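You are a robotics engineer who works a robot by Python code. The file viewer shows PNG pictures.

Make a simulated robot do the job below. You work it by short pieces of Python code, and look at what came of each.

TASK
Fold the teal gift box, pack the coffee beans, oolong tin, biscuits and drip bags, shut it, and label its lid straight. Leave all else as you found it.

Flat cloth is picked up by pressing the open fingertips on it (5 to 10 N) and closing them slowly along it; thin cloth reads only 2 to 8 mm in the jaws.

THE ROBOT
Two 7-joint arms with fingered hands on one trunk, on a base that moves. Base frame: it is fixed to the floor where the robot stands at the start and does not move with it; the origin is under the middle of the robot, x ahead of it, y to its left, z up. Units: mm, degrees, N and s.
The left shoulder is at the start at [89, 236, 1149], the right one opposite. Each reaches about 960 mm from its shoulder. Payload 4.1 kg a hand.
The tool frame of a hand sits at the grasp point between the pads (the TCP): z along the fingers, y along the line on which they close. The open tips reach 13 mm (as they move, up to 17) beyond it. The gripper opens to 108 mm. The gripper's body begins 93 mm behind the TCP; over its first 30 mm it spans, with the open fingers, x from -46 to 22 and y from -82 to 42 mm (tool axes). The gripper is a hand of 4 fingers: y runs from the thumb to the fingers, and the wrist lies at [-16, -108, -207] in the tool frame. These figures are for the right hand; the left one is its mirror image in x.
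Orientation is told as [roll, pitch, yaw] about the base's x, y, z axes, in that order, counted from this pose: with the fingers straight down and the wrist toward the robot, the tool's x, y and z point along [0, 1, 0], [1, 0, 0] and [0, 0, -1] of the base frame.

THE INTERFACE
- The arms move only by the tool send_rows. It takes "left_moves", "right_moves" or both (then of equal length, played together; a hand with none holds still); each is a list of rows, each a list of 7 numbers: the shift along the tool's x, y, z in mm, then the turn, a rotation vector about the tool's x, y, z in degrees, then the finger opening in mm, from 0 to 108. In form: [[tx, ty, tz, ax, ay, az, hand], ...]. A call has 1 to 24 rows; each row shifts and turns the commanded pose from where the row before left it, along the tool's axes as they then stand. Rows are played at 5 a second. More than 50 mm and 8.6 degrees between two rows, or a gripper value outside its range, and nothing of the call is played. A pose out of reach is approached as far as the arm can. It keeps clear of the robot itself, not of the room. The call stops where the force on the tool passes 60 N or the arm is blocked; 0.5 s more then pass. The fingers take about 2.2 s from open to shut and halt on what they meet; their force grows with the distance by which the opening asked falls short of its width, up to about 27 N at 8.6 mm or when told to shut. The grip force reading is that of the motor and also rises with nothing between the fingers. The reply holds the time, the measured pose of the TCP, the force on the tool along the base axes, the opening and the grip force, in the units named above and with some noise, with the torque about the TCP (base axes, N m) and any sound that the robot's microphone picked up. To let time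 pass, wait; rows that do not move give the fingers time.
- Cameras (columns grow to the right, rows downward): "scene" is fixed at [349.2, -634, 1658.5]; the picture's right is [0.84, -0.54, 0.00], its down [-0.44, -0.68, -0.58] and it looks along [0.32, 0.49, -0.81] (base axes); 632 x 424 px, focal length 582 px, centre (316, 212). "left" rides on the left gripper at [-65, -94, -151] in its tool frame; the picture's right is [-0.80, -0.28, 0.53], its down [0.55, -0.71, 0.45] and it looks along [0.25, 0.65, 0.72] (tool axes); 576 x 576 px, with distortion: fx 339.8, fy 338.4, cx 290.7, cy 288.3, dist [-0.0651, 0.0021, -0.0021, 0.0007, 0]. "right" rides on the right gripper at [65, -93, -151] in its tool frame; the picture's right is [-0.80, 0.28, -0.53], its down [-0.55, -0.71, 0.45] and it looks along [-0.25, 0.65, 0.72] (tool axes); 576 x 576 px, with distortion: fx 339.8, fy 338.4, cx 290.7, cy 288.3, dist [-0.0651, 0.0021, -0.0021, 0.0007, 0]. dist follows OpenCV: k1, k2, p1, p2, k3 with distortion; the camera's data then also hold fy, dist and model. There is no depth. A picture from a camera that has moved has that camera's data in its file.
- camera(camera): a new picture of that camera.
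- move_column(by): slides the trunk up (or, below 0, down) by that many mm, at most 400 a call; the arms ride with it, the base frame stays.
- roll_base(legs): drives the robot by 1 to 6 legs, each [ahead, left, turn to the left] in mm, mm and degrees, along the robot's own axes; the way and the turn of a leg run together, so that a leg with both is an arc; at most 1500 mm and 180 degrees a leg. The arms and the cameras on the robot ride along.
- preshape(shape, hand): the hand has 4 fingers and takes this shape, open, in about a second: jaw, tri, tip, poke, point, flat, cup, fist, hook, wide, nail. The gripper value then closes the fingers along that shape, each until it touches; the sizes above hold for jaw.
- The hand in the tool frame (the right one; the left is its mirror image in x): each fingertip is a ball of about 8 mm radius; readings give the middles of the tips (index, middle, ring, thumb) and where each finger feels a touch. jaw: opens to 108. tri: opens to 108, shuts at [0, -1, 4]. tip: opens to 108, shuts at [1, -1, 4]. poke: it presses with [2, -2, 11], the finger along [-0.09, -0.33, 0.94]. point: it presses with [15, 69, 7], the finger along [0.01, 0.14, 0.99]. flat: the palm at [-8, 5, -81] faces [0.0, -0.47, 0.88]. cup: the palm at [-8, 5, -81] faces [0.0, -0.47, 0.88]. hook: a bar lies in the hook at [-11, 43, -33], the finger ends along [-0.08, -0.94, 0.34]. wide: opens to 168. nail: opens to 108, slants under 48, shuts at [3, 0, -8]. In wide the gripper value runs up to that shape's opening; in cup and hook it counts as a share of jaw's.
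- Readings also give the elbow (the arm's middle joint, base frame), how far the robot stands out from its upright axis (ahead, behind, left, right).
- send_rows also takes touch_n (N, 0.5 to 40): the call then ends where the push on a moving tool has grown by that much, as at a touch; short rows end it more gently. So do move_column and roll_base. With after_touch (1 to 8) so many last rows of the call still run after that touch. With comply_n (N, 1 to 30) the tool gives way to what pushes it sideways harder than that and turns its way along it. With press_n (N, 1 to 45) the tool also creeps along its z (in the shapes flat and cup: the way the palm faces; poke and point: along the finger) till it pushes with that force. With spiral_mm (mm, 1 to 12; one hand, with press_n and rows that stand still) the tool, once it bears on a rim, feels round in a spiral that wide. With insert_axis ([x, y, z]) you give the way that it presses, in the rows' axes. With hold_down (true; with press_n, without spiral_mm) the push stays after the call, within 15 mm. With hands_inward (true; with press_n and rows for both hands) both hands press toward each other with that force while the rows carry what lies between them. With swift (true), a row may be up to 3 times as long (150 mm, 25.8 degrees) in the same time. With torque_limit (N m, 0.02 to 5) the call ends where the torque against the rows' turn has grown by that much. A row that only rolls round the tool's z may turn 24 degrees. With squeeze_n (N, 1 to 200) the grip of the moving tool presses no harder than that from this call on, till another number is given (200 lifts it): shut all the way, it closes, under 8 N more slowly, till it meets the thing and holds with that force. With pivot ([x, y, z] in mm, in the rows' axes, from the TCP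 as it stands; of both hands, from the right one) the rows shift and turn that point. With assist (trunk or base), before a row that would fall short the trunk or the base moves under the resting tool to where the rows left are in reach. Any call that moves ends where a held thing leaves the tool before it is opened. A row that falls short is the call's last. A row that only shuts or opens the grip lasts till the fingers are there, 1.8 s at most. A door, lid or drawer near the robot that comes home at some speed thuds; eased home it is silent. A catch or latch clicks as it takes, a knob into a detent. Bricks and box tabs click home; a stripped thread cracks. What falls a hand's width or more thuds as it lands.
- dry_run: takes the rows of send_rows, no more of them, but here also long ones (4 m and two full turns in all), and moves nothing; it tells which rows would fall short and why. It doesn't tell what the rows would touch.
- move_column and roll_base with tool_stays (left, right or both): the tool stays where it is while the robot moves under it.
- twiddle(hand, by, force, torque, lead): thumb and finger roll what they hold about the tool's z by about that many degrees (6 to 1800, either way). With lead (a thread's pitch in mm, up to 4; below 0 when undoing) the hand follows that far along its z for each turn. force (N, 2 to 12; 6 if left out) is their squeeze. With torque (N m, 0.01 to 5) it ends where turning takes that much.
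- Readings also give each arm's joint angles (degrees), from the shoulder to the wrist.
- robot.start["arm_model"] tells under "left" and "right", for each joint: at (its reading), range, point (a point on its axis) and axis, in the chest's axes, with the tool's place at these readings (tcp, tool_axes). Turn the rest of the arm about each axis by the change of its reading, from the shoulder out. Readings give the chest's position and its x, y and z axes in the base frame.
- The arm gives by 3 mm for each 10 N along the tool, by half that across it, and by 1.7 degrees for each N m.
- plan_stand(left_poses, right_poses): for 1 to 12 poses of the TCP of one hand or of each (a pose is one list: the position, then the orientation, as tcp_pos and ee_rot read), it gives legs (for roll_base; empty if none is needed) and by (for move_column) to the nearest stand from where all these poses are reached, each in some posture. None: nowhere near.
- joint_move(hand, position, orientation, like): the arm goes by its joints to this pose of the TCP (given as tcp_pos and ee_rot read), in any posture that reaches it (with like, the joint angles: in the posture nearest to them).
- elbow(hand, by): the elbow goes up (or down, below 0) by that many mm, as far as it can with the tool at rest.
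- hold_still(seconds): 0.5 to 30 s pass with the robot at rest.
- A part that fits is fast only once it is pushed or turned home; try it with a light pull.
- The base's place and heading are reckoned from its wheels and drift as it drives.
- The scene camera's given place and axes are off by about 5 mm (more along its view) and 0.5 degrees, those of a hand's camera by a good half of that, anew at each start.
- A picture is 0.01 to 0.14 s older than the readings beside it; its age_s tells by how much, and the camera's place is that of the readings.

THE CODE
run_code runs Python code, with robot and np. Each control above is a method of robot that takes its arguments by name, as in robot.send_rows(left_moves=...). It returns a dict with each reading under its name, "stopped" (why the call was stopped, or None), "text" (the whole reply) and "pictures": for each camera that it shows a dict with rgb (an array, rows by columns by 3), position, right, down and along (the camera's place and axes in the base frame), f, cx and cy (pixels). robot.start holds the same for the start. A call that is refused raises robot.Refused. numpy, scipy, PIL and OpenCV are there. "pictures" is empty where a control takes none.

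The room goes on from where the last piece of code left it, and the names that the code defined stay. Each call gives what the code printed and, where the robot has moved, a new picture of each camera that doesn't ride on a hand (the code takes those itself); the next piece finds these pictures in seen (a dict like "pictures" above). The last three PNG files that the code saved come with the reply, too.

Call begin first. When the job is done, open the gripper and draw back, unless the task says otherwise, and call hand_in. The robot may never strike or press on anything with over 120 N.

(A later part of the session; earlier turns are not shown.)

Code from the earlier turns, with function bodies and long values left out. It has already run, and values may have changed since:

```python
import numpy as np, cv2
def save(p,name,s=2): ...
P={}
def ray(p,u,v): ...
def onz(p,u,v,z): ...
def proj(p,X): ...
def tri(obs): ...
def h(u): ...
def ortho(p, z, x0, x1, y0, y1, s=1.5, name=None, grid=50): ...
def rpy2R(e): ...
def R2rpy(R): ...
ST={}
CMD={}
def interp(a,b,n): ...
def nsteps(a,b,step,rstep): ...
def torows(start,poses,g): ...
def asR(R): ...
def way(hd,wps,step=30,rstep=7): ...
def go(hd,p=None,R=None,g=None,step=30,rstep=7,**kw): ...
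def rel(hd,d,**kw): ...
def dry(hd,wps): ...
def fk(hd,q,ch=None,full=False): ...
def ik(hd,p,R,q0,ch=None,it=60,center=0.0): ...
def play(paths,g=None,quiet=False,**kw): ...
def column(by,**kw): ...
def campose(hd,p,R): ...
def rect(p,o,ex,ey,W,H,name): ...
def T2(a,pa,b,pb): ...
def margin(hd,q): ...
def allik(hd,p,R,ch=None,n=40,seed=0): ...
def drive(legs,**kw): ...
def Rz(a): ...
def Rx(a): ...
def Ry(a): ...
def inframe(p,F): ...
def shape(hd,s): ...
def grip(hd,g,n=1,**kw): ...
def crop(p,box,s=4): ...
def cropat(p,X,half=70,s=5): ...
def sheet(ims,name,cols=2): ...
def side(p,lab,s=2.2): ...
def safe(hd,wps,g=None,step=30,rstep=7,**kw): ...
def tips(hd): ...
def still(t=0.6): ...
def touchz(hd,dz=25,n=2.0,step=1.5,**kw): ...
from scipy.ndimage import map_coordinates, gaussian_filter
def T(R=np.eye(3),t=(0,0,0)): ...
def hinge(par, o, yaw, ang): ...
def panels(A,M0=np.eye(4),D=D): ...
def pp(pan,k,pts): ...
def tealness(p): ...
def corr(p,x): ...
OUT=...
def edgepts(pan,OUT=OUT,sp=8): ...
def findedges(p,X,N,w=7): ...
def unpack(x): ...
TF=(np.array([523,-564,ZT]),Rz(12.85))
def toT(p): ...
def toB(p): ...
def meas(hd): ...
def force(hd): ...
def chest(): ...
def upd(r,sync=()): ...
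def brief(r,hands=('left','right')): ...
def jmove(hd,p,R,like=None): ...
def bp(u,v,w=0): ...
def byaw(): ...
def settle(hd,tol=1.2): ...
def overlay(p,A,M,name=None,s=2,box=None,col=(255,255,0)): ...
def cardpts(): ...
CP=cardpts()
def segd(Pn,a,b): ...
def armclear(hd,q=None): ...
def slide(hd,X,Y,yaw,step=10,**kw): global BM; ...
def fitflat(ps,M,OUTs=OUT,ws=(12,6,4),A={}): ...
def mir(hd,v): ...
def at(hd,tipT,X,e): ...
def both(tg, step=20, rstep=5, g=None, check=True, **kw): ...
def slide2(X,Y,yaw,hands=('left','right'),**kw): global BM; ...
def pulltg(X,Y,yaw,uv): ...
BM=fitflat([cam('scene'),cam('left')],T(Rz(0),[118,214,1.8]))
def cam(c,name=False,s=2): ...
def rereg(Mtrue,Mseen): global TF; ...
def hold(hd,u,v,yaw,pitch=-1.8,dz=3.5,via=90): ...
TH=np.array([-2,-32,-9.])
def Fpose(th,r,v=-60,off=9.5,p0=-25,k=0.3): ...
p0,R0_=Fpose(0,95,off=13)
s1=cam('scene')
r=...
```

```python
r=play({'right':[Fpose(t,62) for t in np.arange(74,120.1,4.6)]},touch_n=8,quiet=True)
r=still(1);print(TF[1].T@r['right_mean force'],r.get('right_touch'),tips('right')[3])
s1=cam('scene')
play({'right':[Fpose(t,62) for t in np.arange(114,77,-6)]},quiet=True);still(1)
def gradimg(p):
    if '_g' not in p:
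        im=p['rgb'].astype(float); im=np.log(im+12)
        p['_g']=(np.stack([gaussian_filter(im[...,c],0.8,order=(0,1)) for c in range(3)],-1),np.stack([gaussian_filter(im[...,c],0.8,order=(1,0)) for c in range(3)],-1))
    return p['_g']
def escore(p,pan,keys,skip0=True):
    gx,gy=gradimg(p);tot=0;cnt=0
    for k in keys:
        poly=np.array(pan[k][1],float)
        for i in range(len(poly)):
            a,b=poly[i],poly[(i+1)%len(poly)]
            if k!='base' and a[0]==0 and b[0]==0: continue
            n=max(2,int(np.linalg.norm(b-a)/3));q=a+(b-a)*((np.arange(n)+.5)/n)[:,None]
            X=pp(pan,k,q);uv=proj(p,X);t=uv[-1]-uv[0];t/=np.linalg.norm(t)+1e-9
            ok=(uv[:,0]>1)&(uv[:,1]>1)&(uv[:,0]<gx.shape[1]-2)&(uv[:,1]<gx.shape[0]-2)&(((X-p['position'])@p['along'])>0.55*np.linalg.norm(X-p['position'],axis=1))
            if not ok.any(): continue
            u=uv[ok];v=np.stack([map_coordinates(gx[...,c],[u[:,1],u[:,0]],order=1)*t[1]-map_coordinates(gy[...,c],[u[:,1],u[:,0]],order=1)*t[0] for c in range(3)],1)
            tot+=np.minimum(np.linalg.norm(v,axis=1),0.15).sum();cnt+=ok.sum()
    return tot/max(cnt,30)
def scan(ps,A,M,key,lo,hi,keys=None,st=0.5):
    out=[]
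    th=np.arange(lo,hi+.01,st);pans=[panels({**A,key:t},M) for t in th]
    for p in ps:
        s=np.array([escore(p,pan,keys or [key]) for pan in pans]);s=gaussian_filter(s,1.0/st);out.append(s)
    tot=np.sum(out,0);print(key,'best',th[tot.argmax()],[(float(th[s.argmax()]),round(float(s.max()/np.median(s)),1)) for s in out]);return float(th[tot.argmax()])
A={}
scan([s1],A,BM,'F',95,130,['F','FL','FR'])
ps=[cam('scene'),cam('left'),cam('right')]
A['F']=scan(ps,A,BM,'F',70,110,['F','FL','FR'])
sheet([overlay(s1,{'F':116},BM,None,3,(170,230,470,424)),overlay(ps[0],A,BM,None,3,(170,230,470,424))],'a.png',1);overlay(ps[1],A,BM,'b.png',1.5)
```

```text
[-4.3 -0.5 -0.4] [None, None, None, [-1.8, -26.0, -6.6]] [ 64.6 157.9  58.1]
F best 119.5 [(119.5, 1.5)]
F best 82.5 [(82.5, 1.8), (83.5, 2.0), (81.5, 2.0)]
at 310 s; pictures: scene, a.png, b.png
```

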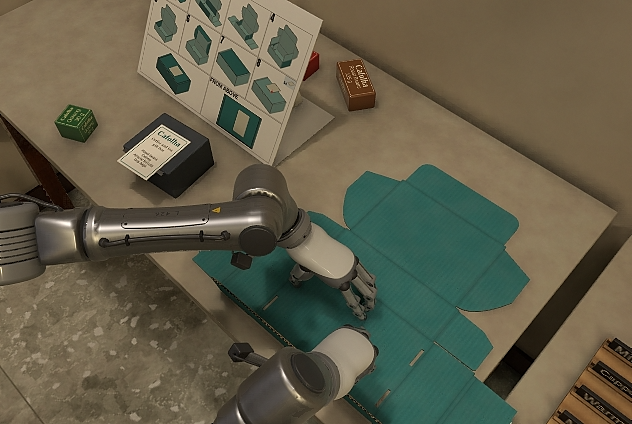

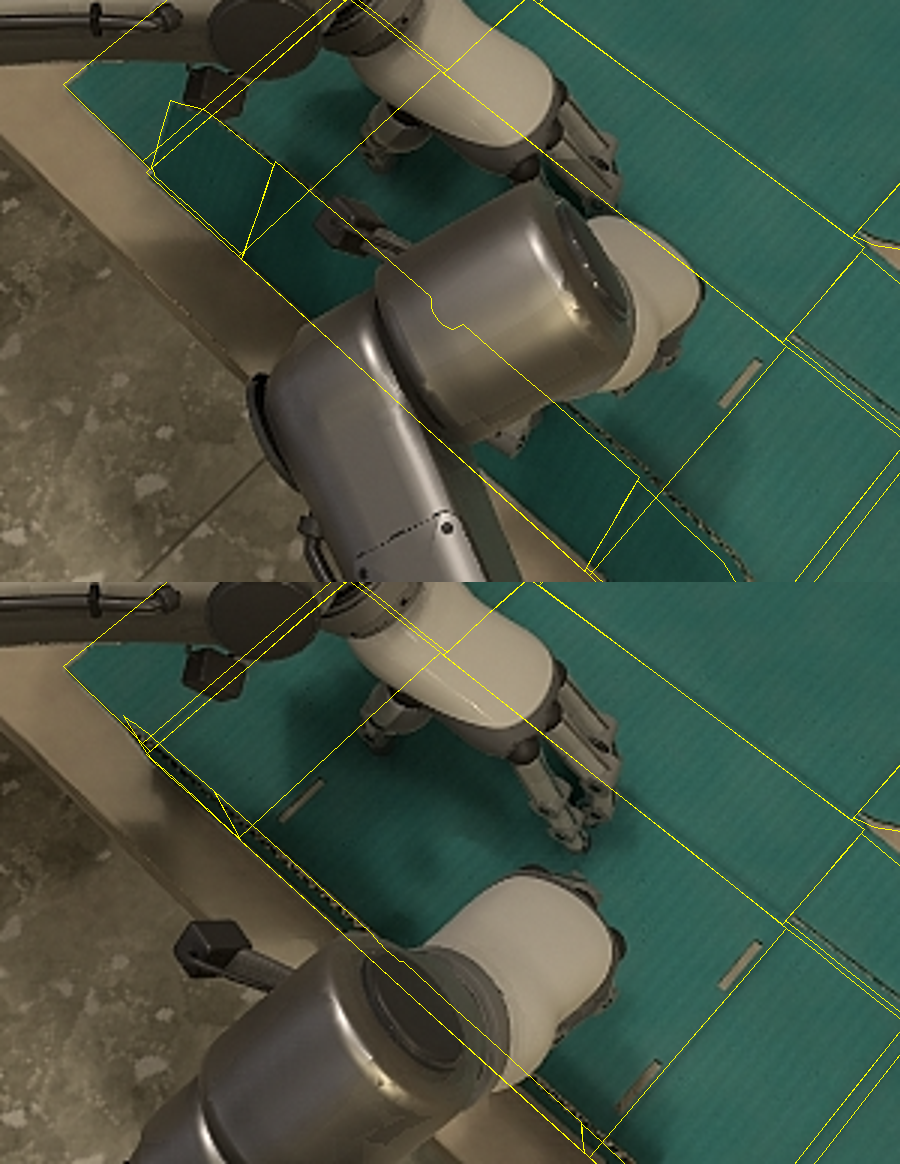

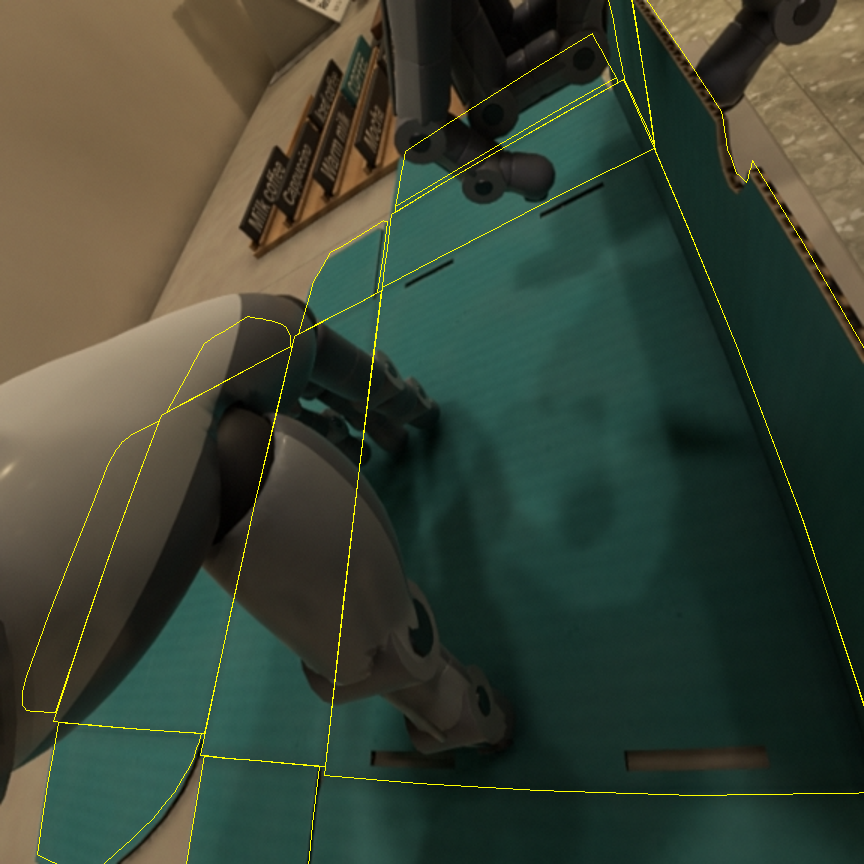

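```python
r=play({'right':[Fpose(t,62) for t in np.arange(82,130.1,4.8)]},touch_n=8,quiet=True)
r=still(1);print(TF[1].T@r['right_mean force'],r.get('right_touch'),tips('right')[3])
s1=cam('scene')
play({'right':[Fpose(t,62) for t in np.arange(124,77,-6.5)]},quiet=True)
rel('right',[0,0,120],quiet=True);safe('right',[([60,20,240],[0,5,35])],quiet=True);still(1)
ps=[cam('scene'),cam('left'),cam('right')]
O2={k:v for k,v in OUT.items() if k not in('F','FL','FR')}
BM=fitflat(ps,BM,O2)
scan([s1],A,BM,'F',105,140,['F','FL','FR'])
A['F']=scan(ps,A,BM,'F',70,110,['F','FL','FR'])
overlay(ps[0],A,BM,'a.png',4,(170,230,470,424));overlay(ps[2],A,BM,'b.png',1.5)
```

```text
[-4.6 -0.3  0.9] [None, None, None, [-4.9, -27.2, -2.2]] [ 75.3 156.8  55.1]
fit [126.7 216.1   1.2] [56, 34, 46] 0.71
F best 123.5 [(123.5, 1.7)]
F best 90.5 [(74.5, 2.2), (90.5, 2.2), (77.0, 1.9)]
at 322 s; pictures: scene, a.png, b.png
```

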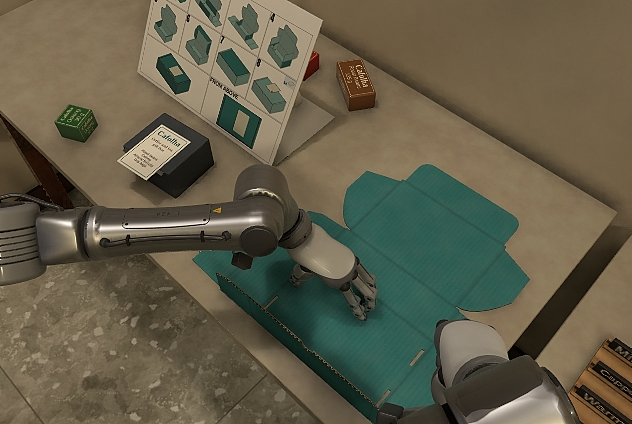

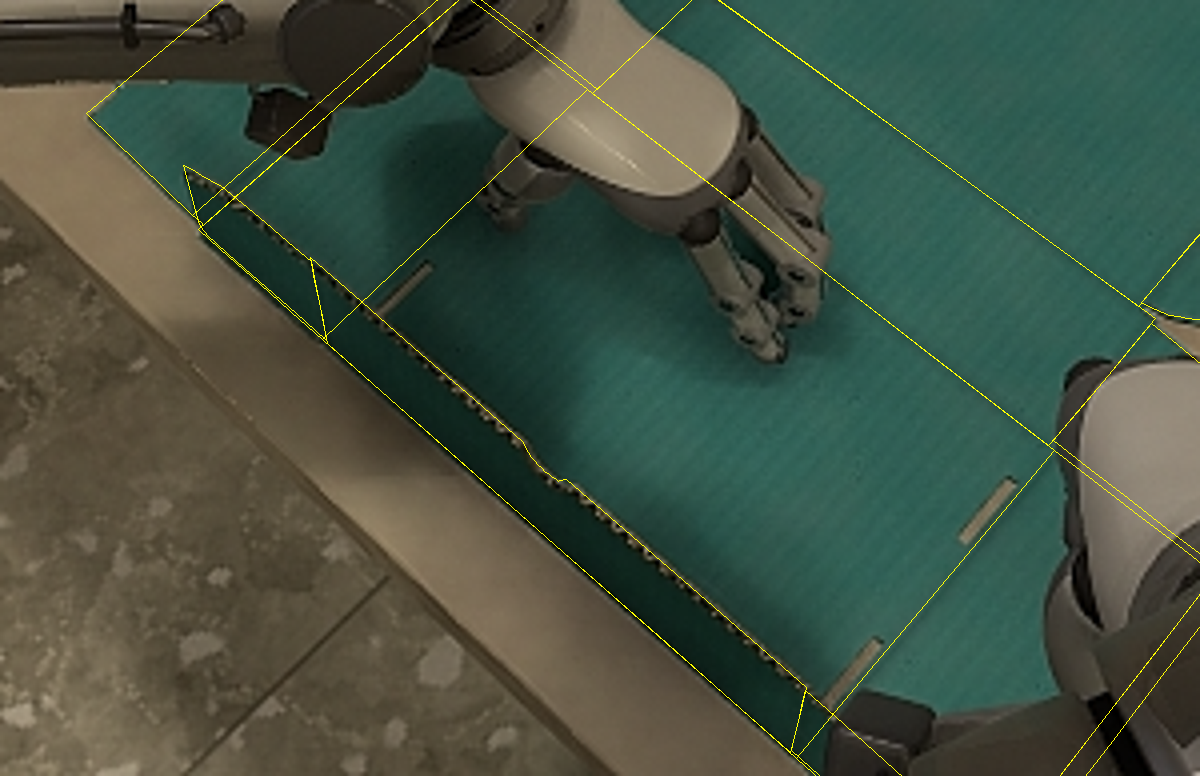

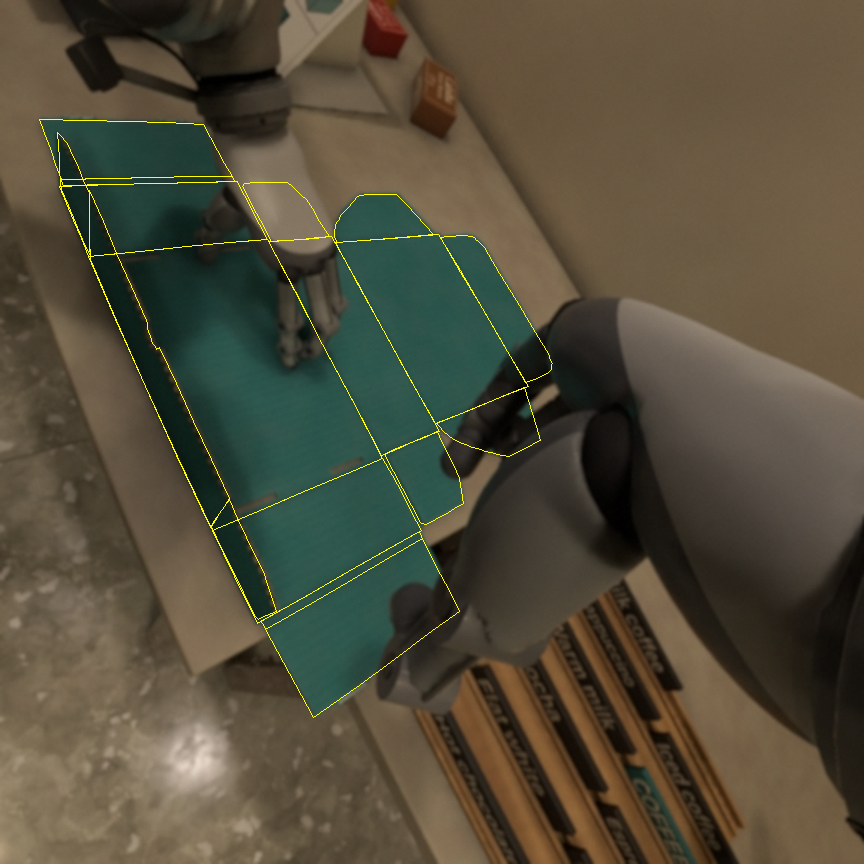

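```python
A={'F':90.}
def chain(name,pts,rs,sp=9):
    out=[]
    for i in range(len(pts)-1):
        a,b=np.array(pts[i],float),np.array(pts[i+1],float);n=max(1,int(np.linalg.norm(b-a)/sp))
        for k in range(n): out.append((name+str(i),a+(b-a)*k/n,rs[i]+(rs[i+1]-rs[i])*k/n))
    out.append((name+'tip',np.array(pts[-1],float),rs[-1]));return out
def handmodel(sh,g=108):
    S_=[]
    for x in(9,-14,-37):
        S_+=chain('palm',[(x,25,-90),(x,-20,-115),(x*.8-3,-55,-130)],[13,15,16],14)
    S_+=[('flange',np.array([-16,-62,-150.]),36),('wrist',np.array([-16,-108,-207.]),64),('wrist',np.array([-16,-141,-250.]),58),('cam',np.array([68,-98,-157.]),24),('cam',np.array([35,-85,-155.]),14)]
    M={'i':(10,35,-83),'m':(-10,35,-85),'r':(-29,33,-85),'t':(2,-30,-100)}
    F={'m':[(-10,33,-34),(-10,2,-34),(-10,-5,-52)],'r':[(-28,30,-40),(-28,0,-42),(-27,-9,-61)]}
    li=lambda a,b,f:[tuple(np.array(p)*(1-f)+np.array(q)*f) for p,q in zip(a,b)]
    if sh=='point': F.update(i=[(12,50,-33),(14,59,-9),(15,64,3)],t=[(8,-18,-48),(10,10,-22),(10,34,-28)])
    if sh=='poke': F.update(i=[(7,19,-32),(4,8,-8),(2.6,0,3)],t=[(0,-52,-52),(3,-25,-24),(5,-3,-42)])
    if sh=='flat': F=dict(i=[(11,72,-46),(12,92,-30),(12,103,-24)],m=[(-11,77,-53),(-11,101,-32),(-12,114,-21)],r=[(-33,72,-52),(-35,94,-34),(-36,105,-25)],t=[(10,8,-62),(13,36,-37),(14,54,-30)])
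    if sh in('jaw','tri','tip'):
        f=(g-20)/88; xi=0 if sh=='tip' else 9
        F['i']=li([(9,38,-29),(xi,28,-4),(xi,18,4)],[(9,49,-32),(xi,56,-6),(xi,61,4)],f);F['t']=li([(0,-41,-48),(0,-30,-13),(0,-18,2)],[(-3,-48,-50),(-6,-57,-16),(-7,-61,2)],f)
        if sh!='tip': F['m']=li([(-10,47,-32),(-10,31,-6),(-10,18,4)],[(-10,67,-41),(-10,67,-10),(-10,62,4)],f)
        if sh=='jaw': F['r']=li([(-28,43,-34),(-28,29,-9),(-28,18,0)],[(-28,60,-40),(-28,63,-13),(-28,62,0)],f)
    if sh=='nail':
        f=(g-16)/32
        F['i']=li([(5,48,-32),(3,32,-10),(2,15,-8)],[(5,59,-38),(2,47,-13),(0,31,-8)],f);F['t']=li([(0,-38,-48),(0,-41,-13),(1,-17,-9)],[(-2,-48,-50),(-2,-55,-16),(-2,-32,-9)],f)
    for k in F: S_+=chain(k,[M[k]]+F[k],[17,12,10,8] if k=='t' else [11,9,8.5,8])
    return [s[0] for s in S_],np.array([s[1] for s in S_]),np.array([s[2] for s in S_],float)
def polydist(Q,poly):
    poly=np.array(poly,float);a=poly;b=np.roll(poly,-1,0);d=b-a;q=Q[:,None,:2]-a
    t=np.clip((q*d).sum(2)/(d*d).sum(1),0,1);e=np.linalg.norm(q-t[...,None]*d,axis=2).min(1)
    c=((a[:,1]>Q[:,None,1])!=(b[:,1]>Q[:,None,1]))&(Q[:,None,0]<a[:,0]+(Q[:,None,1]-a[:,1])*d[:,0]/np.where(d[:,1]==0,1e-9,d[:,1]))
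    e[c.sum(1)%2==1]=0;return np.hypot(e,np.maximum(abs(Q[:,2]+1)-1,0))
def boxd(X,lo,hi): return np.linalg.norm(np.maximum(np.maximum(np.array(lo)-X,X-np.array(hi)),0),axis=1)
ENV={'table':([0,0,-30],[655,1500,0]),'tab2':([98,-1500,-60],[655,-42,-23]),'tray':([135,-500,-23],[430,-107,10]),'disp':([75,610,0],[230,750,80]),'wall':([672,-2000,-800],[900,2000,2000]),'cfoot':([278,538,0],[482,960,5])}
def hworld(hd,sh,pose,g=108):
    n,c,r=handmodel(sh,g);c=c*([-1,1,1] if hd=='left' else 1);return n,pose[0]+c@pose[1].T,r
def clear(hd,sh,pose,A,M,g=108,lim=12,skip=(),other=None):
    n,X,r=hworld(hd,sh,pose,g);out={};keep=np.array([not any(x.startswith(s) for s in skip) for x in n])
    def add(k,d):
        d=np.where(keep,d-r,1e9);i=d.argmin()
        if d[i]<lim: out[k]='%s:%.0f'%(n[i],d[i])
    if A is not None:
        for k,(Mk,poly) in panels(A,M).items(): add(k,polydist((X-Mk[:3,3])@Mk[:3,:3],poly))
    for k,(lo,hi) in ENV.items(): add(k,boxd(X,lo,hi))
    add('card',np.linalg.norm(X[:,None]-CP,axis=2).min(1))
    if other is not None: add('other',(np.linalg.norm(X[:,None]-other[1],axis=2)-other[2]).min(1))
    return out
def boxclear(A,M):
    pan=panels(A,M);X=[]
    for k in pan:
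        poly=np.array(pan[k][1],float);poly=np.vstack([poly,poly[:1]]);X.append(pp(pan,k,np.vstack([np.linspace(poly[i],poly[i+1],12) for i in range(len(poly)-1)])))
    X=np.vstack(X);return {k:round(boxd(X,*ENV[k]).min()) for k in('tray','disp','cfoot')}
def BMof(X,Y,yaw): return T(Rz(yaw),[X,Y,1.8])
path=[(126.7,216.1,1.2),(110,235,-15),(95,262,-35),(90,300,-55),(95,350,-72),(100,380,-90)]
for a,b in zip(path,path[1:]):
    for f in(.33,.66,1): q=np.array(a)*(1-f)+np.array(b)*f;print(q,boxclear(A,BMof(*q)))
```

```text
[121.2 222.3  -4.1] {'tray': 45, 'disp': 103, 'cfoot': 74}
[115.7 228.6  -9.5] {'tray': 47, 'disp': 93, 'cfoot': 62}
[110. 235. -15.] {'tray': 58, 'disp': 85, 'cfoot': 57}
[105.  243.9 -21.6] {'tray': 80, 'disp': 78, 'cfoot': 57}
[100.1 252.8 -28.2] {'tray': 68, 'disp': 75, 'cfoot': 55}
[ 95 262 -35] {'tray': 60, 'disp': 75, 'cfoot': 51}
[ 93.3 274.5 -41.6] {'tray': 56, 'disp': 76, 'cfoot': 40}
[ 91.7 287.1 -48.2] {'tray': 47, 'disp': 83, 'cfoot': 26}
[ 90 300 -55] {'tray': 41, 'disp': 99, 'cfoot': 16}
[ 91.7 316.5 -60.6] {'tray': 46, 'disp': 112, 'cfoot': 18}
[ 93.3 333.  -66.2] {'tray': 54, 'disp': 121, 'cfoot': 23}
[ 95 350 -72] {'tray': 68, 'disp': 125, 'cfoot': 30}
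[ 96.6 359.9 -77.9] {'tray': 83, 'disp': 136, 'cfoot': 46}
[ 98.3 369.8 -83.9] {'tray': 97, 'disp': 144, 'cfoot': 63}
[100 380 -90] {'tray': 106, 'disp': 149, 'cfoot': 77}
at 322 s; pictures: none, as the robot has not moved
```

```python
rel('left',[0,0,110],quiet=True)
safe('right',[([-30,-120,280],[0,0,15])],quiet=True)
grip('left',50)
t=bp(-82,0,52)
r=safe('left',[(t+[0,0,75],[0,0,byaw()])],quiet=True);settle('left')
BM=fitflat([cam('scene'),cam('left')],BM,O2)
t=bp(-82,0,52)
path=[(110,235,-15),(95,258,-35),(90,288,-55),(95,335,-72),(100,380,-90)]
wp=[(np.array([X,Y,0])+Rz(y)@np.array([-82,0,52.]),[0,0,y]) for X,Y,y in path]
r=dry('left',[(t,[0,0,byaw()])]+wp)
if 'every row' in r['text']:
    go('left',t,[0,0,byaw()],step=6,touch_n=3)
    grip('left',0,squeeze_n=20);brief(still(),('left',))
```

```text
left grip 50 -> 49.5 0.0 [[-7.8, 32.8, 4.0], [10.4, 31.2, 4.7], [28.6, 33.5, -0.2], [3.3, -33.0, 3.2]]
fit [127.1 214.9   1.2] [84, 58] 0.33
every row is in reach
left fingertips at the last pose, as now bent (base frame): [[518.0, -128.0, 829.0], [536.0, -123.0, 829.0], [554.0, -120.0, 833.0], [514.0, -61.0, 830.0]]
t=338.1 stop=
  left p=[ 45.7 211.1  53.5] r=[0.3 0.  1.2] F=[0.3 0.1 0.5] w=49.5 gf=0.0 q=[ 28  13 -55 100  -4 -87  65]
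left grip 0 -> 0.0 20.0 [[-11.4, 1.8, 3.7], [9.8, 2.2, 3.0], [28.2, 2.6, -0.5], [0.0, -11.3, 3.4]]
t=341.6 stop=
  left p=[ 45.1 211.9  53.4] r=[0.4 0.  1.3] F=[-0.5  0.7  1. ] w=0.0 gf=20.1 q=[ 28  13 -55 100  -4 -87  65]
  > left_mean force: [-0.32, 0.28, -0.41]
  > left_touch: [[-11.3, -3.2, 4.2], [9.8, -4.5, 4.0], [27.2, -4.1, 1.2], [-0.2, -6.3, 2.6]]
  > right_mean force: [-0.23, 0.08, 0.32]
at 342 s; pictures: scene
```

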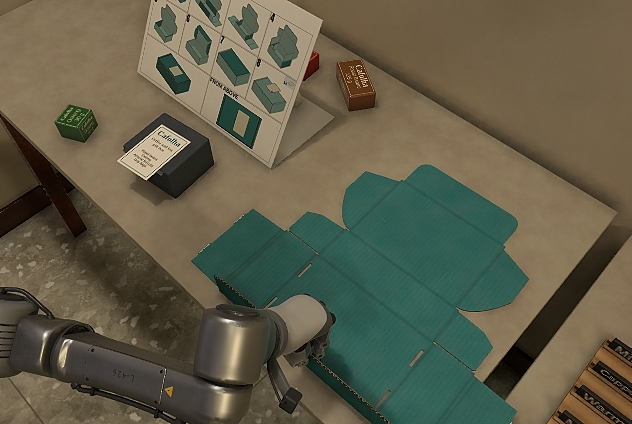

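```python
r=play({'left':way('left',wp[:2],6,2)},touch_n=6)
BM=BMof(*path[1])
overlay(cam('scene'),A,BM,'a.png')
```

```text
t=345.9 stop=
  left p=[ 27.6 303.6  53.2] r=[ -0.1   0.  -34.8] F=[-0.8  0.5  1.7] w=0.0 gf=20.0 q=[ 27  37 -55 113  22 -63  36]
  > left_touch: [[-8.8, -1.8, 5.0], [9.7, -3.1, 3.9], [26.7, -3.7, 0.7], [0.4, -5.9, 3.4]]
at 346 s; pictures: scene, a.png
```

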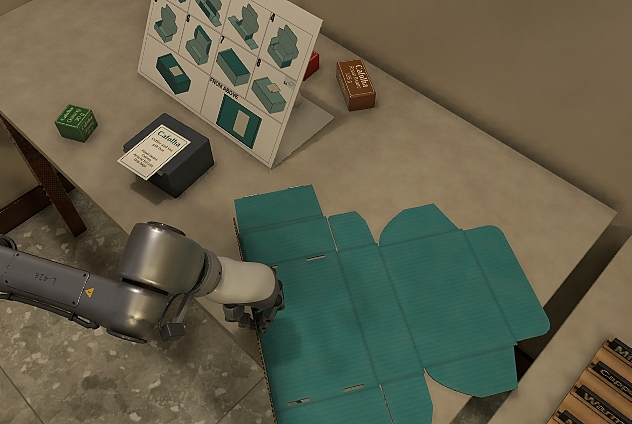

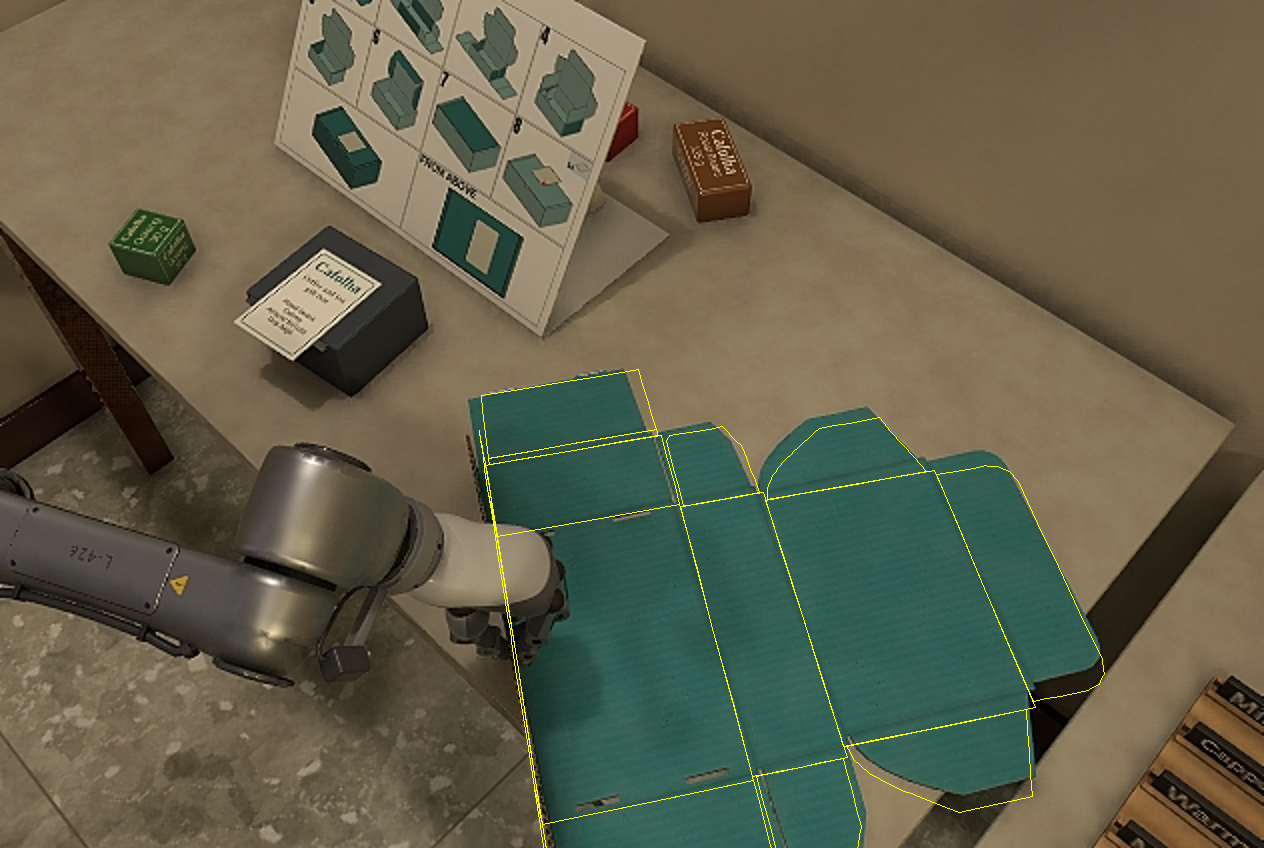

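```python
wp2=[(np.array([X,Y,0])+Rz(y)@np.array([-82,0,52.]),[0,0,y-2]) for X,Y,y in [(88,286,-55),(93,333,-72),(96,380,-90)]]
r=play({'left':way('left',wp2,6,2)},touch_n=6)
if not r['bad']:
    grip('left',40,squeeze_n=200);rel('left',[0,0,90],quiet=True)
    safe('left',[([60,560,260],[0,5,-50])],quiet=True);still()
    BM=BMof(96,380,-90)
    BM=fitflat([cam('scene'),cam('left')],BM,O2)
    overlay(P['scene'],A,BM,'a.png');overlay(P['left'],A,BM,'b.png',1.5)
```

```text
t=353.9 stop=
  left p=[ 95.1 459.1  53.4] r=[ -0.1  -0.5 -91.9] F=[-1.1 -2.   2.6] w=0.0 gf=20.1 q=[ 48  52 -59  83 104 -59 -67]
  > left_touch: [[-10.0, -1.1, 4.9], [10.3, -2.9, 4.8], [26.7, -6.3, -0.7], [0.1, -4.7, 2.3]]
left grip 40 -> 42.0 0.1 [[-8.4, 26.8, 4.1], [10.3, 28.2, 4.7], [28.4, 28.5, -0.3], [1.3, -28.5, 2.9]]
fit [105.3 377.8 -85. ] [54, 68] 0.73
at 360 s; pictures: scene, a.png, b.png
```

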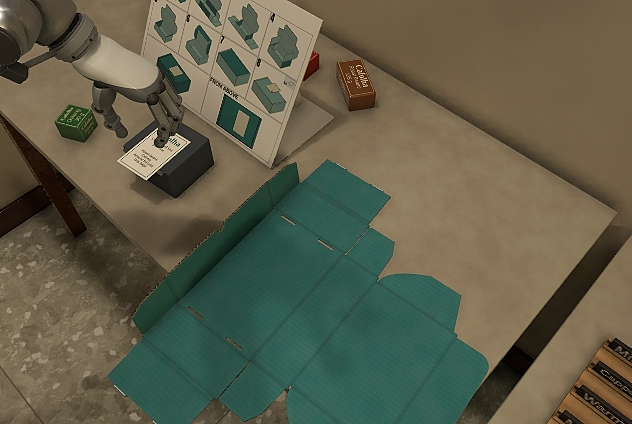

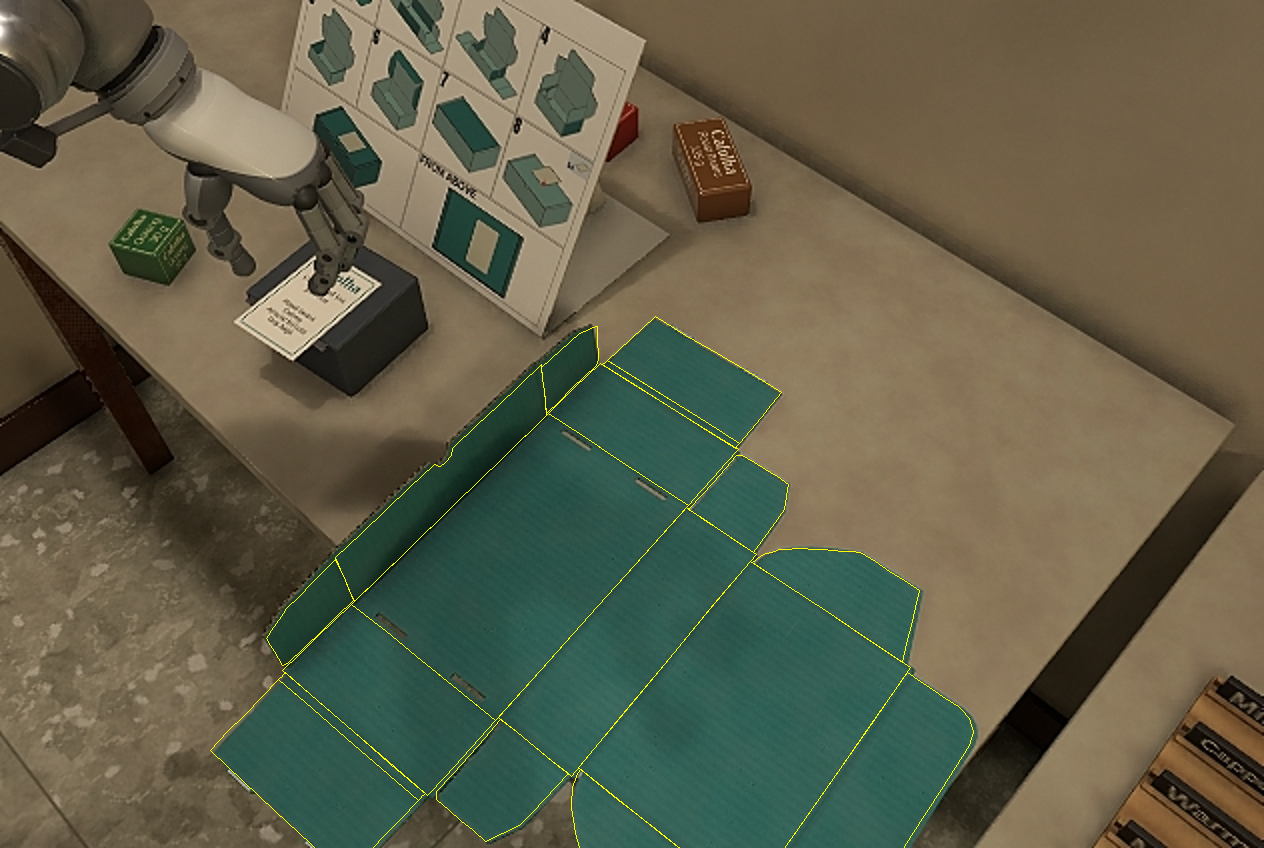

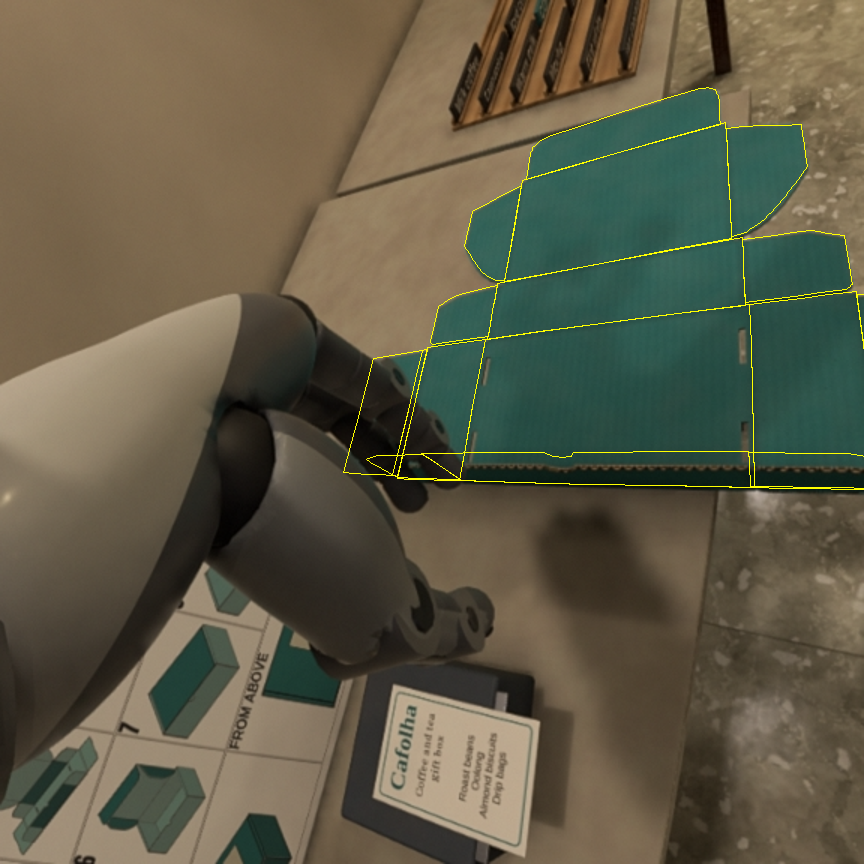

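```python
A['F']=scan([P['scene'],P['left']],A,BM,'F',80,95,['F','FL','FR'])
PT=np.array([15,64,3.])
def Bpose(th,r=62,off=10,v=None):
    a=np.radians(th); u=81+r*np.cos(a)+off*np.sin(a); w=1.8+r*np.sin(a)-(off+1)*np.cos(a)
    v=np.interp(th,[0,16,34,128],[-131,-131,-100,-90]) if v is None else v
    return at('right',PT,bp(u,v,w),[0,np.interp(th,[0,30,60,90,128],[-84,-68,-45,-35,-20]),byaw()+90+np.interp(th,[0,30,60,90,128],[10,18,28,35,35])])
def Hpose(u,v,yaw=-20,pitch=-10): return at('left',PT,bp(u,v,11),[0,pitch,byaw()+90+yaw])
H1=Hpose(45,-95,-30,-5);H2=Hpose(-28,-88,-3,-14)
for th in(0,10,20,30,45,60,75,90,105,120,130):
    Hh=H1 if th<=75 else H2
    print(th,clear('right','point',Bpose(th),{**A,'B':th},BM,skip=('itip',),other=hworld('left','point',Hh),lim=10),'| L',clear('left','point',Hh,{**A,'B':th},BM,skip=('itip','i2'),lim=10))
def iktrack(hd,poses,q0,ch):
    out=[];q=np.array(q0,float)
    for p,R in poses:
        q,e=ik(hd,p,R,q,ch);out.append((round(margin(hd,q).min()),round(float(e),3)))
    return out,q
for cz in(508,400,300):
  for cx in(-527,-600):
    ch=(np.array([cx,330,cz],float),chest()[1])
    print(cx,cz,iktrack('right',interp(CMD['right'],Bpose(60),4)+[Bpose(t) for t in(45,30,15,0,15,30,60,90,128)],ST['right_joint angles'],ch),iktrack('left',[H1,H2],ST['left_joint angles'],ch))
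```

```text
F best 83.5 [(86.5, 1.4), (80.0, 2.2)]
0 {'BR': 'i2:4'} | L {}
10 {'BR': 'i2:4'} | L {}
20 {'B': 'i2:10', 'BR': 'i2:3'} | L {}
30 {'B': 'i2:3', 'BR': 'i2:3', 'lid': 'i2:7', 'WR': 'i2:8'} | L {}
45 {'B': 'i2:2', 'BR': 'i1:4', 'lid': 'i2:5', 'WR': 'i1:5'} | L {}
60 {'B': 'i2:3', 'BR': 'i1:7', 'lid': 'i2:4', 'WR': 'i1:6'} | L {}
75 {'B': 'i2:5', 'lid': 'i2:6', 'WR': 'i2:9'} | L {}
90 {'B': 'i2:7', 'lid': 'i2:8'} | L {'F': 'r1:5', 'FR': 'r2:2'}
105 {'B': 'i2:8', 'lid': 'i2:9'} | L {'F': 'r1:5', 'FR': 'r2:2'}
120 {'B': 'i2:10'} | L {'F': 'r1:5', 'FR': 'r2:2'}
130 {} | L {'F': 'r1:5', 'FR': 'r2:2'}
-527 508 ([(10, 0.0), (14, 0.0), (27, 0.0), (45, 0.0), (35, 0.0), (28, 0.0), (25, 0.0), (20, 0.0), (24, 0.0), (28, 0.0), (45, 0.0), (38, 0.0), (31, 0.0)], array([ 13.6,  36.7, -57. , 113.4,  -0.8, -37.4,  38.4])) ([(32, 0.0), (35, 0.0)], array([  9.2,  25.7, -63.2, 108.7, -30.1, -73.8,  77.4]))
-600 508 ([(20, 0.0), (24, 0.0), (35, 0.0), (45, 0.0), (35, 0.0), (29, 0.0), (25, 0.0), (8, 0.024), (6, 0.0), (4, 0.0), (9, 0.0), (15, 0.0), (14, 0.0)], array([   5.8,   -8.8,    9.4,   94.1, -143.8,   62. ,  122.4])) ([(41, 0.001), (43, 0.0)], array([ 16.5,  24.2, -60. , 100.7, -23.2, -69.7,  76.4]))
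-527 400 ([(5, 0.0), (3, 0.0), (11, 0.0), (27, 0.0), (38, 0.0), (28, 0.0), (23, 0.001), (19, 0.001), (23, 0.001), (28, 0.001), (29, 0.0), (22, 0.0), (16, 0.0)], array([ 23.6,  44.3, -59.1, 128.5,   5.2, -50.6,  45.5])) ([(16, 0.0), (18, 0.0)], array([ 23.3,  32.4, -70.9, 126.3, -18.8, -93.6,  80.9]))
-600 400 ([(15, 0.0), (14, 0.0), (21, 0.0), (35, 0.0), (39, 0.0), (29, 0.0), (24, 0.001), (20, 0.0), (24, 0.0), (28, 0.001), (37, 0.0), (31, 0.0), (26, 0.0)], array([ 31.2,  43.1, -58.2, 118.1,  13.5, -45. ,  43.3])) ([(26, 0.0), (26, 0.0)], array([ 29.2,  32.3, -66.5, 117.8, -11.2, -86.9,  80.3]))
-527 300 ([(6, 0.001), (0, 0.0), (4, 0.0), (17, 0.0), (28, 0.0), (21, 0.0), (10, 0.0), (4, 0.0), (10, 0.0), (20, 0.0), (19, 0.0), (12, 0.0), (6, 0.0)], array([ 53.2,  59.8, -80.6, 137.8,   5. , -52.1,  74.1])) ([(6, 0.001), (4, 0.0)], array([  40. ,   36.6,  -75. ,  139.6,   -4.5, -109.4,   88.5]))
-600 300 ([(15, 0.0), (8, 0.0), (11, 0.0), (22, 0.0), (31, 0.0), (30, 0.0), (22, 0.001), (16, 0.001), (22, 0.001), (30, 0.0), (24, 0.0), (19, 0.0), (16, 0.0)], array([ 43.8,  50.9, -60.4, 127.7,  21.5, -51.9,  51.5])) ([(17, 0.0), (14, 0.0)], array([ 43.7,  38.2, -69.4, 130.1,   2.5, -99.4,  86.4]))
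at 360 s; pictures: none, as the robot has not moved
```

```python
safe('left',[([60,450,260],[0,5,-30])],quiet=True)
drive([[0,112,0]])
shape('left','point');shape('right','point')
safe('right',[([40,100,280],[0,5,35])],quiet=True);still()
BM=fitflat([cam('scene')],BM,O2)
Ml=fitflat([cam('left')],BM,O2);Mr=fitflat([cam('right')],BM,O2);Mb=fitflat([P['left'],P['right']],BM,O2)
rereg(BM,Mb);print(chest()[0])
def holdp(hd,pose,N=4.5,via=110):
    p,R=pose
    r=safe(hd,[(p+[0,0,via],R),(p+[0,0,12],R)],quiet=True)
    if not r or r['bad']: return None
    settle(hd); rel(hd,[0,0,-22],step=1.5,touch_n=2.5,quiet=True); rel(hd,[0,0,-N],quiet=True); r=still(); brief(r,(hd,)); print(tips(hd)[0]);return r
holdp('left',Hpose(45,-92,-30,-5),6)
```

```text
t=362.8 stop=
  left p=[ 62.4 562.7 261.7] r=[ -0.4   5.  -29.9] F=[-0.9 -0.4  0.2] w=41.4 gf=0.0 q=[ 54  72 -59 127  61 -61  42]
  right p=[-32.   -6.4 279.2] r=[ 0.   0.1 15.2] F=[-0.5  0.6  0.2] w=48.0 gf=0.1 q=[ 17  82 -23 142  53 -65  49]
[-65.1, -363.9, 12.4] [-60.8, -363.5, 1287.2]
left point [[-15.1, 70.9, -1.9], [9.8, -9.0, -55.2], [26.3, -10.8, -65.4], [-10.9, 34.6, -28.2]] 0.0
right point [[14.8, 68.9, -1.3], [-10.8, -7.9, -55.4], [-27.3, -10.3, -64.4], [11.2, 35.9, -28.3]] 0.1
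fit [104.8 375.9 -84.7] [38] 0.34
fit [102.  376.9 -84.6] [45] 0.2
fit [105.  377.4 -84.8] [57] 0.18
fit [104.2 377.5 -84.8] [45, 57] 0.45
shift [-0.7  1.6] -0.025360681635242608
[-522.8  326.5  505.8]
t=378.1 stop=stopped in row 15 (left hand): the force on the tool changed by as muc
  left p=[-33.1 363.3   2. ] r=[  0.3  -5.2 -24.9] F=[-0.3  1.1  1.8] w=0.0 gf=0.1 q=[ 30  36 -78 112  -4 -63  71]
  > left_touch: [[-15.2, 67.0, 6.1], -, -, -]
t=379.4 stop=
  left p=[-33.5 361.5   0.8] r=[  0.2  -6.  -24.9] F=[-0.2  1.5  8.1] w=0.0 gf=0.1 q=[ 29  36 -78 112  -6 -62  71]
  > left_mean force: [-0.63, 0.81, 6.91]
  > left_touch: [[-14.4, 68.0, 5.5], -, -, -]
  > right_mean force: [-0.06, 0.05, 0.34]
[ 22.7 319.7   8.6]
at 379 s; pictures: scene
```

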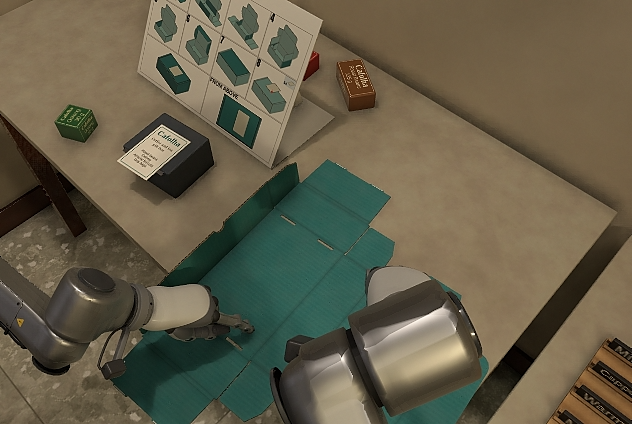

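```python
rel('left',[0,0,-5],quiet=True);r=still();print(r['left_mean force'],ST['left_fingertips'][0],ST['right_fingertips'][0])
PT=np.array([15,69.5,-1.5])
p0,Q0=Bpose(0,off=18)
vv=BM[:3,1]
w=[(CMD['right'][0]+[-130,0,-100],[0,-35,20]),(p0-110*vv+[0,-40,70],[0,-70,15]),(p0-110*vv,Q0)]
for ps in way('right',w)[::3]: 
    c=clear('right','point',ps,A,BM,other=hworld('left','point',meas('left')),lim=25)
    if c: print(c)
r=safe('right',w);settle('right');print(tips('right')[0],bp(143,-241))
overlay(cam('right'),A,BM,'a.png',1.5)
```

```text
[-2.49, 2.22, 13.41] [-14.7, 68.9, -0.4] [15.2, 68.1, -0.1]
t=384.8 stop=
  right p=[-125.7  196.2  -86.6] r=[  0.3 -84.4  14.7] F=[ 0.1 -1.2  0.1] w=103.6 gf=0.1 q=[ -8  -2 -23  40   2  88  -6]
  > left_touch: [[-16.8, 69.2, 5.6], -, -, -]
[-120.8  212.1  -19. ] [-122.1  211.5    0. ]
at 385 s; pictures: scene, a.png
```

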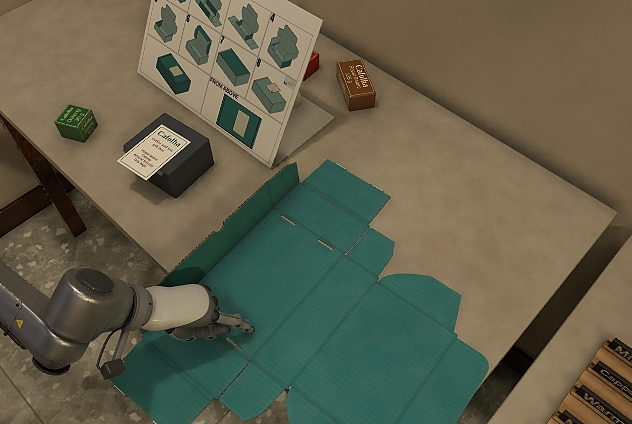

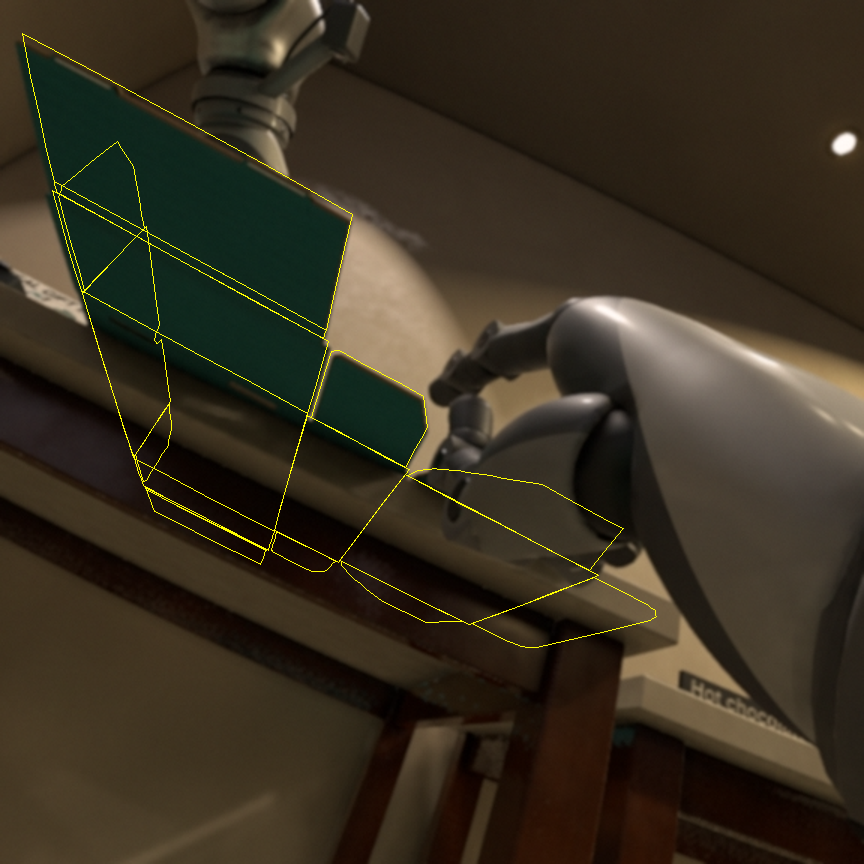

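```python
print(ST['right_fingertips'])
r=dry('right',[Bpose(0,off=18)]+[Bpose(t) for t in range(0,131,10)])
if 'every row' in r['text']:
    r=go('right',*Bpose(0,off=18),step=6,touch_n=3);print(tips('right')[0])
    if not r['bad']:
        for a,b in[(-8,16),(16,32)]:
            r=play({'right':[Bpose(t) for t in np.arange(a+4,b+.1,4)]},touch_n=9,quiet=True)
            r2=still(.6);print(b,TF[1].T@r2['right_mean force'],r2.get('right_touch'),tips('right')[0],r2['left_mean force'])
            if r['bad']: break
        overlay(cam('scene'),{**A,'B':b},BM,'a.png',2);overlay(cam('left'),{**A,'B':b},BM,'b.png',1.5)
```

```text
[[15.2, 68.1, -0.1], [-11.1, -7.8, -60.9], [-26.7, -10.9, -67.3], [10.9, 34.2, -28.5]]
every row is in reach
right fingertips at the last pose, as now bent (base frame): [[472.0, -248.0, 835.0], [437.0, -337.0, 866.0], [446.0, -351.0, 871.0], [449.0, -284.0, 850.0]]
t=390.2 stop=
  right p=[-12.3 206.6 -87.9] r=[  0.2 -84.2  15. ] F=[-0.9 -0.2 -0.2] w=103.6 gf=0.2 q=[ 14  -2 -46  17  33  94  -9]
  > left_touch: [[-15.8, 69.3, 5.0], -, -, -]
[ -9.8 223.  -20.1]
16 [ 0.3  0.6 -3.8] [[12.3, 73.9, -3.0], None, None, None] [-10.7 222.2   3.2] [0.44, 0.15, 13.61]
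32 [-5.4 -3.5 -7. ] [[21.2, 74.2, -2.4], None, None, None] [ 15.  227.9  20.9] [6.13, 4.53, 12.32]
at 395 s; pictures: scene, a.png, b.png
```

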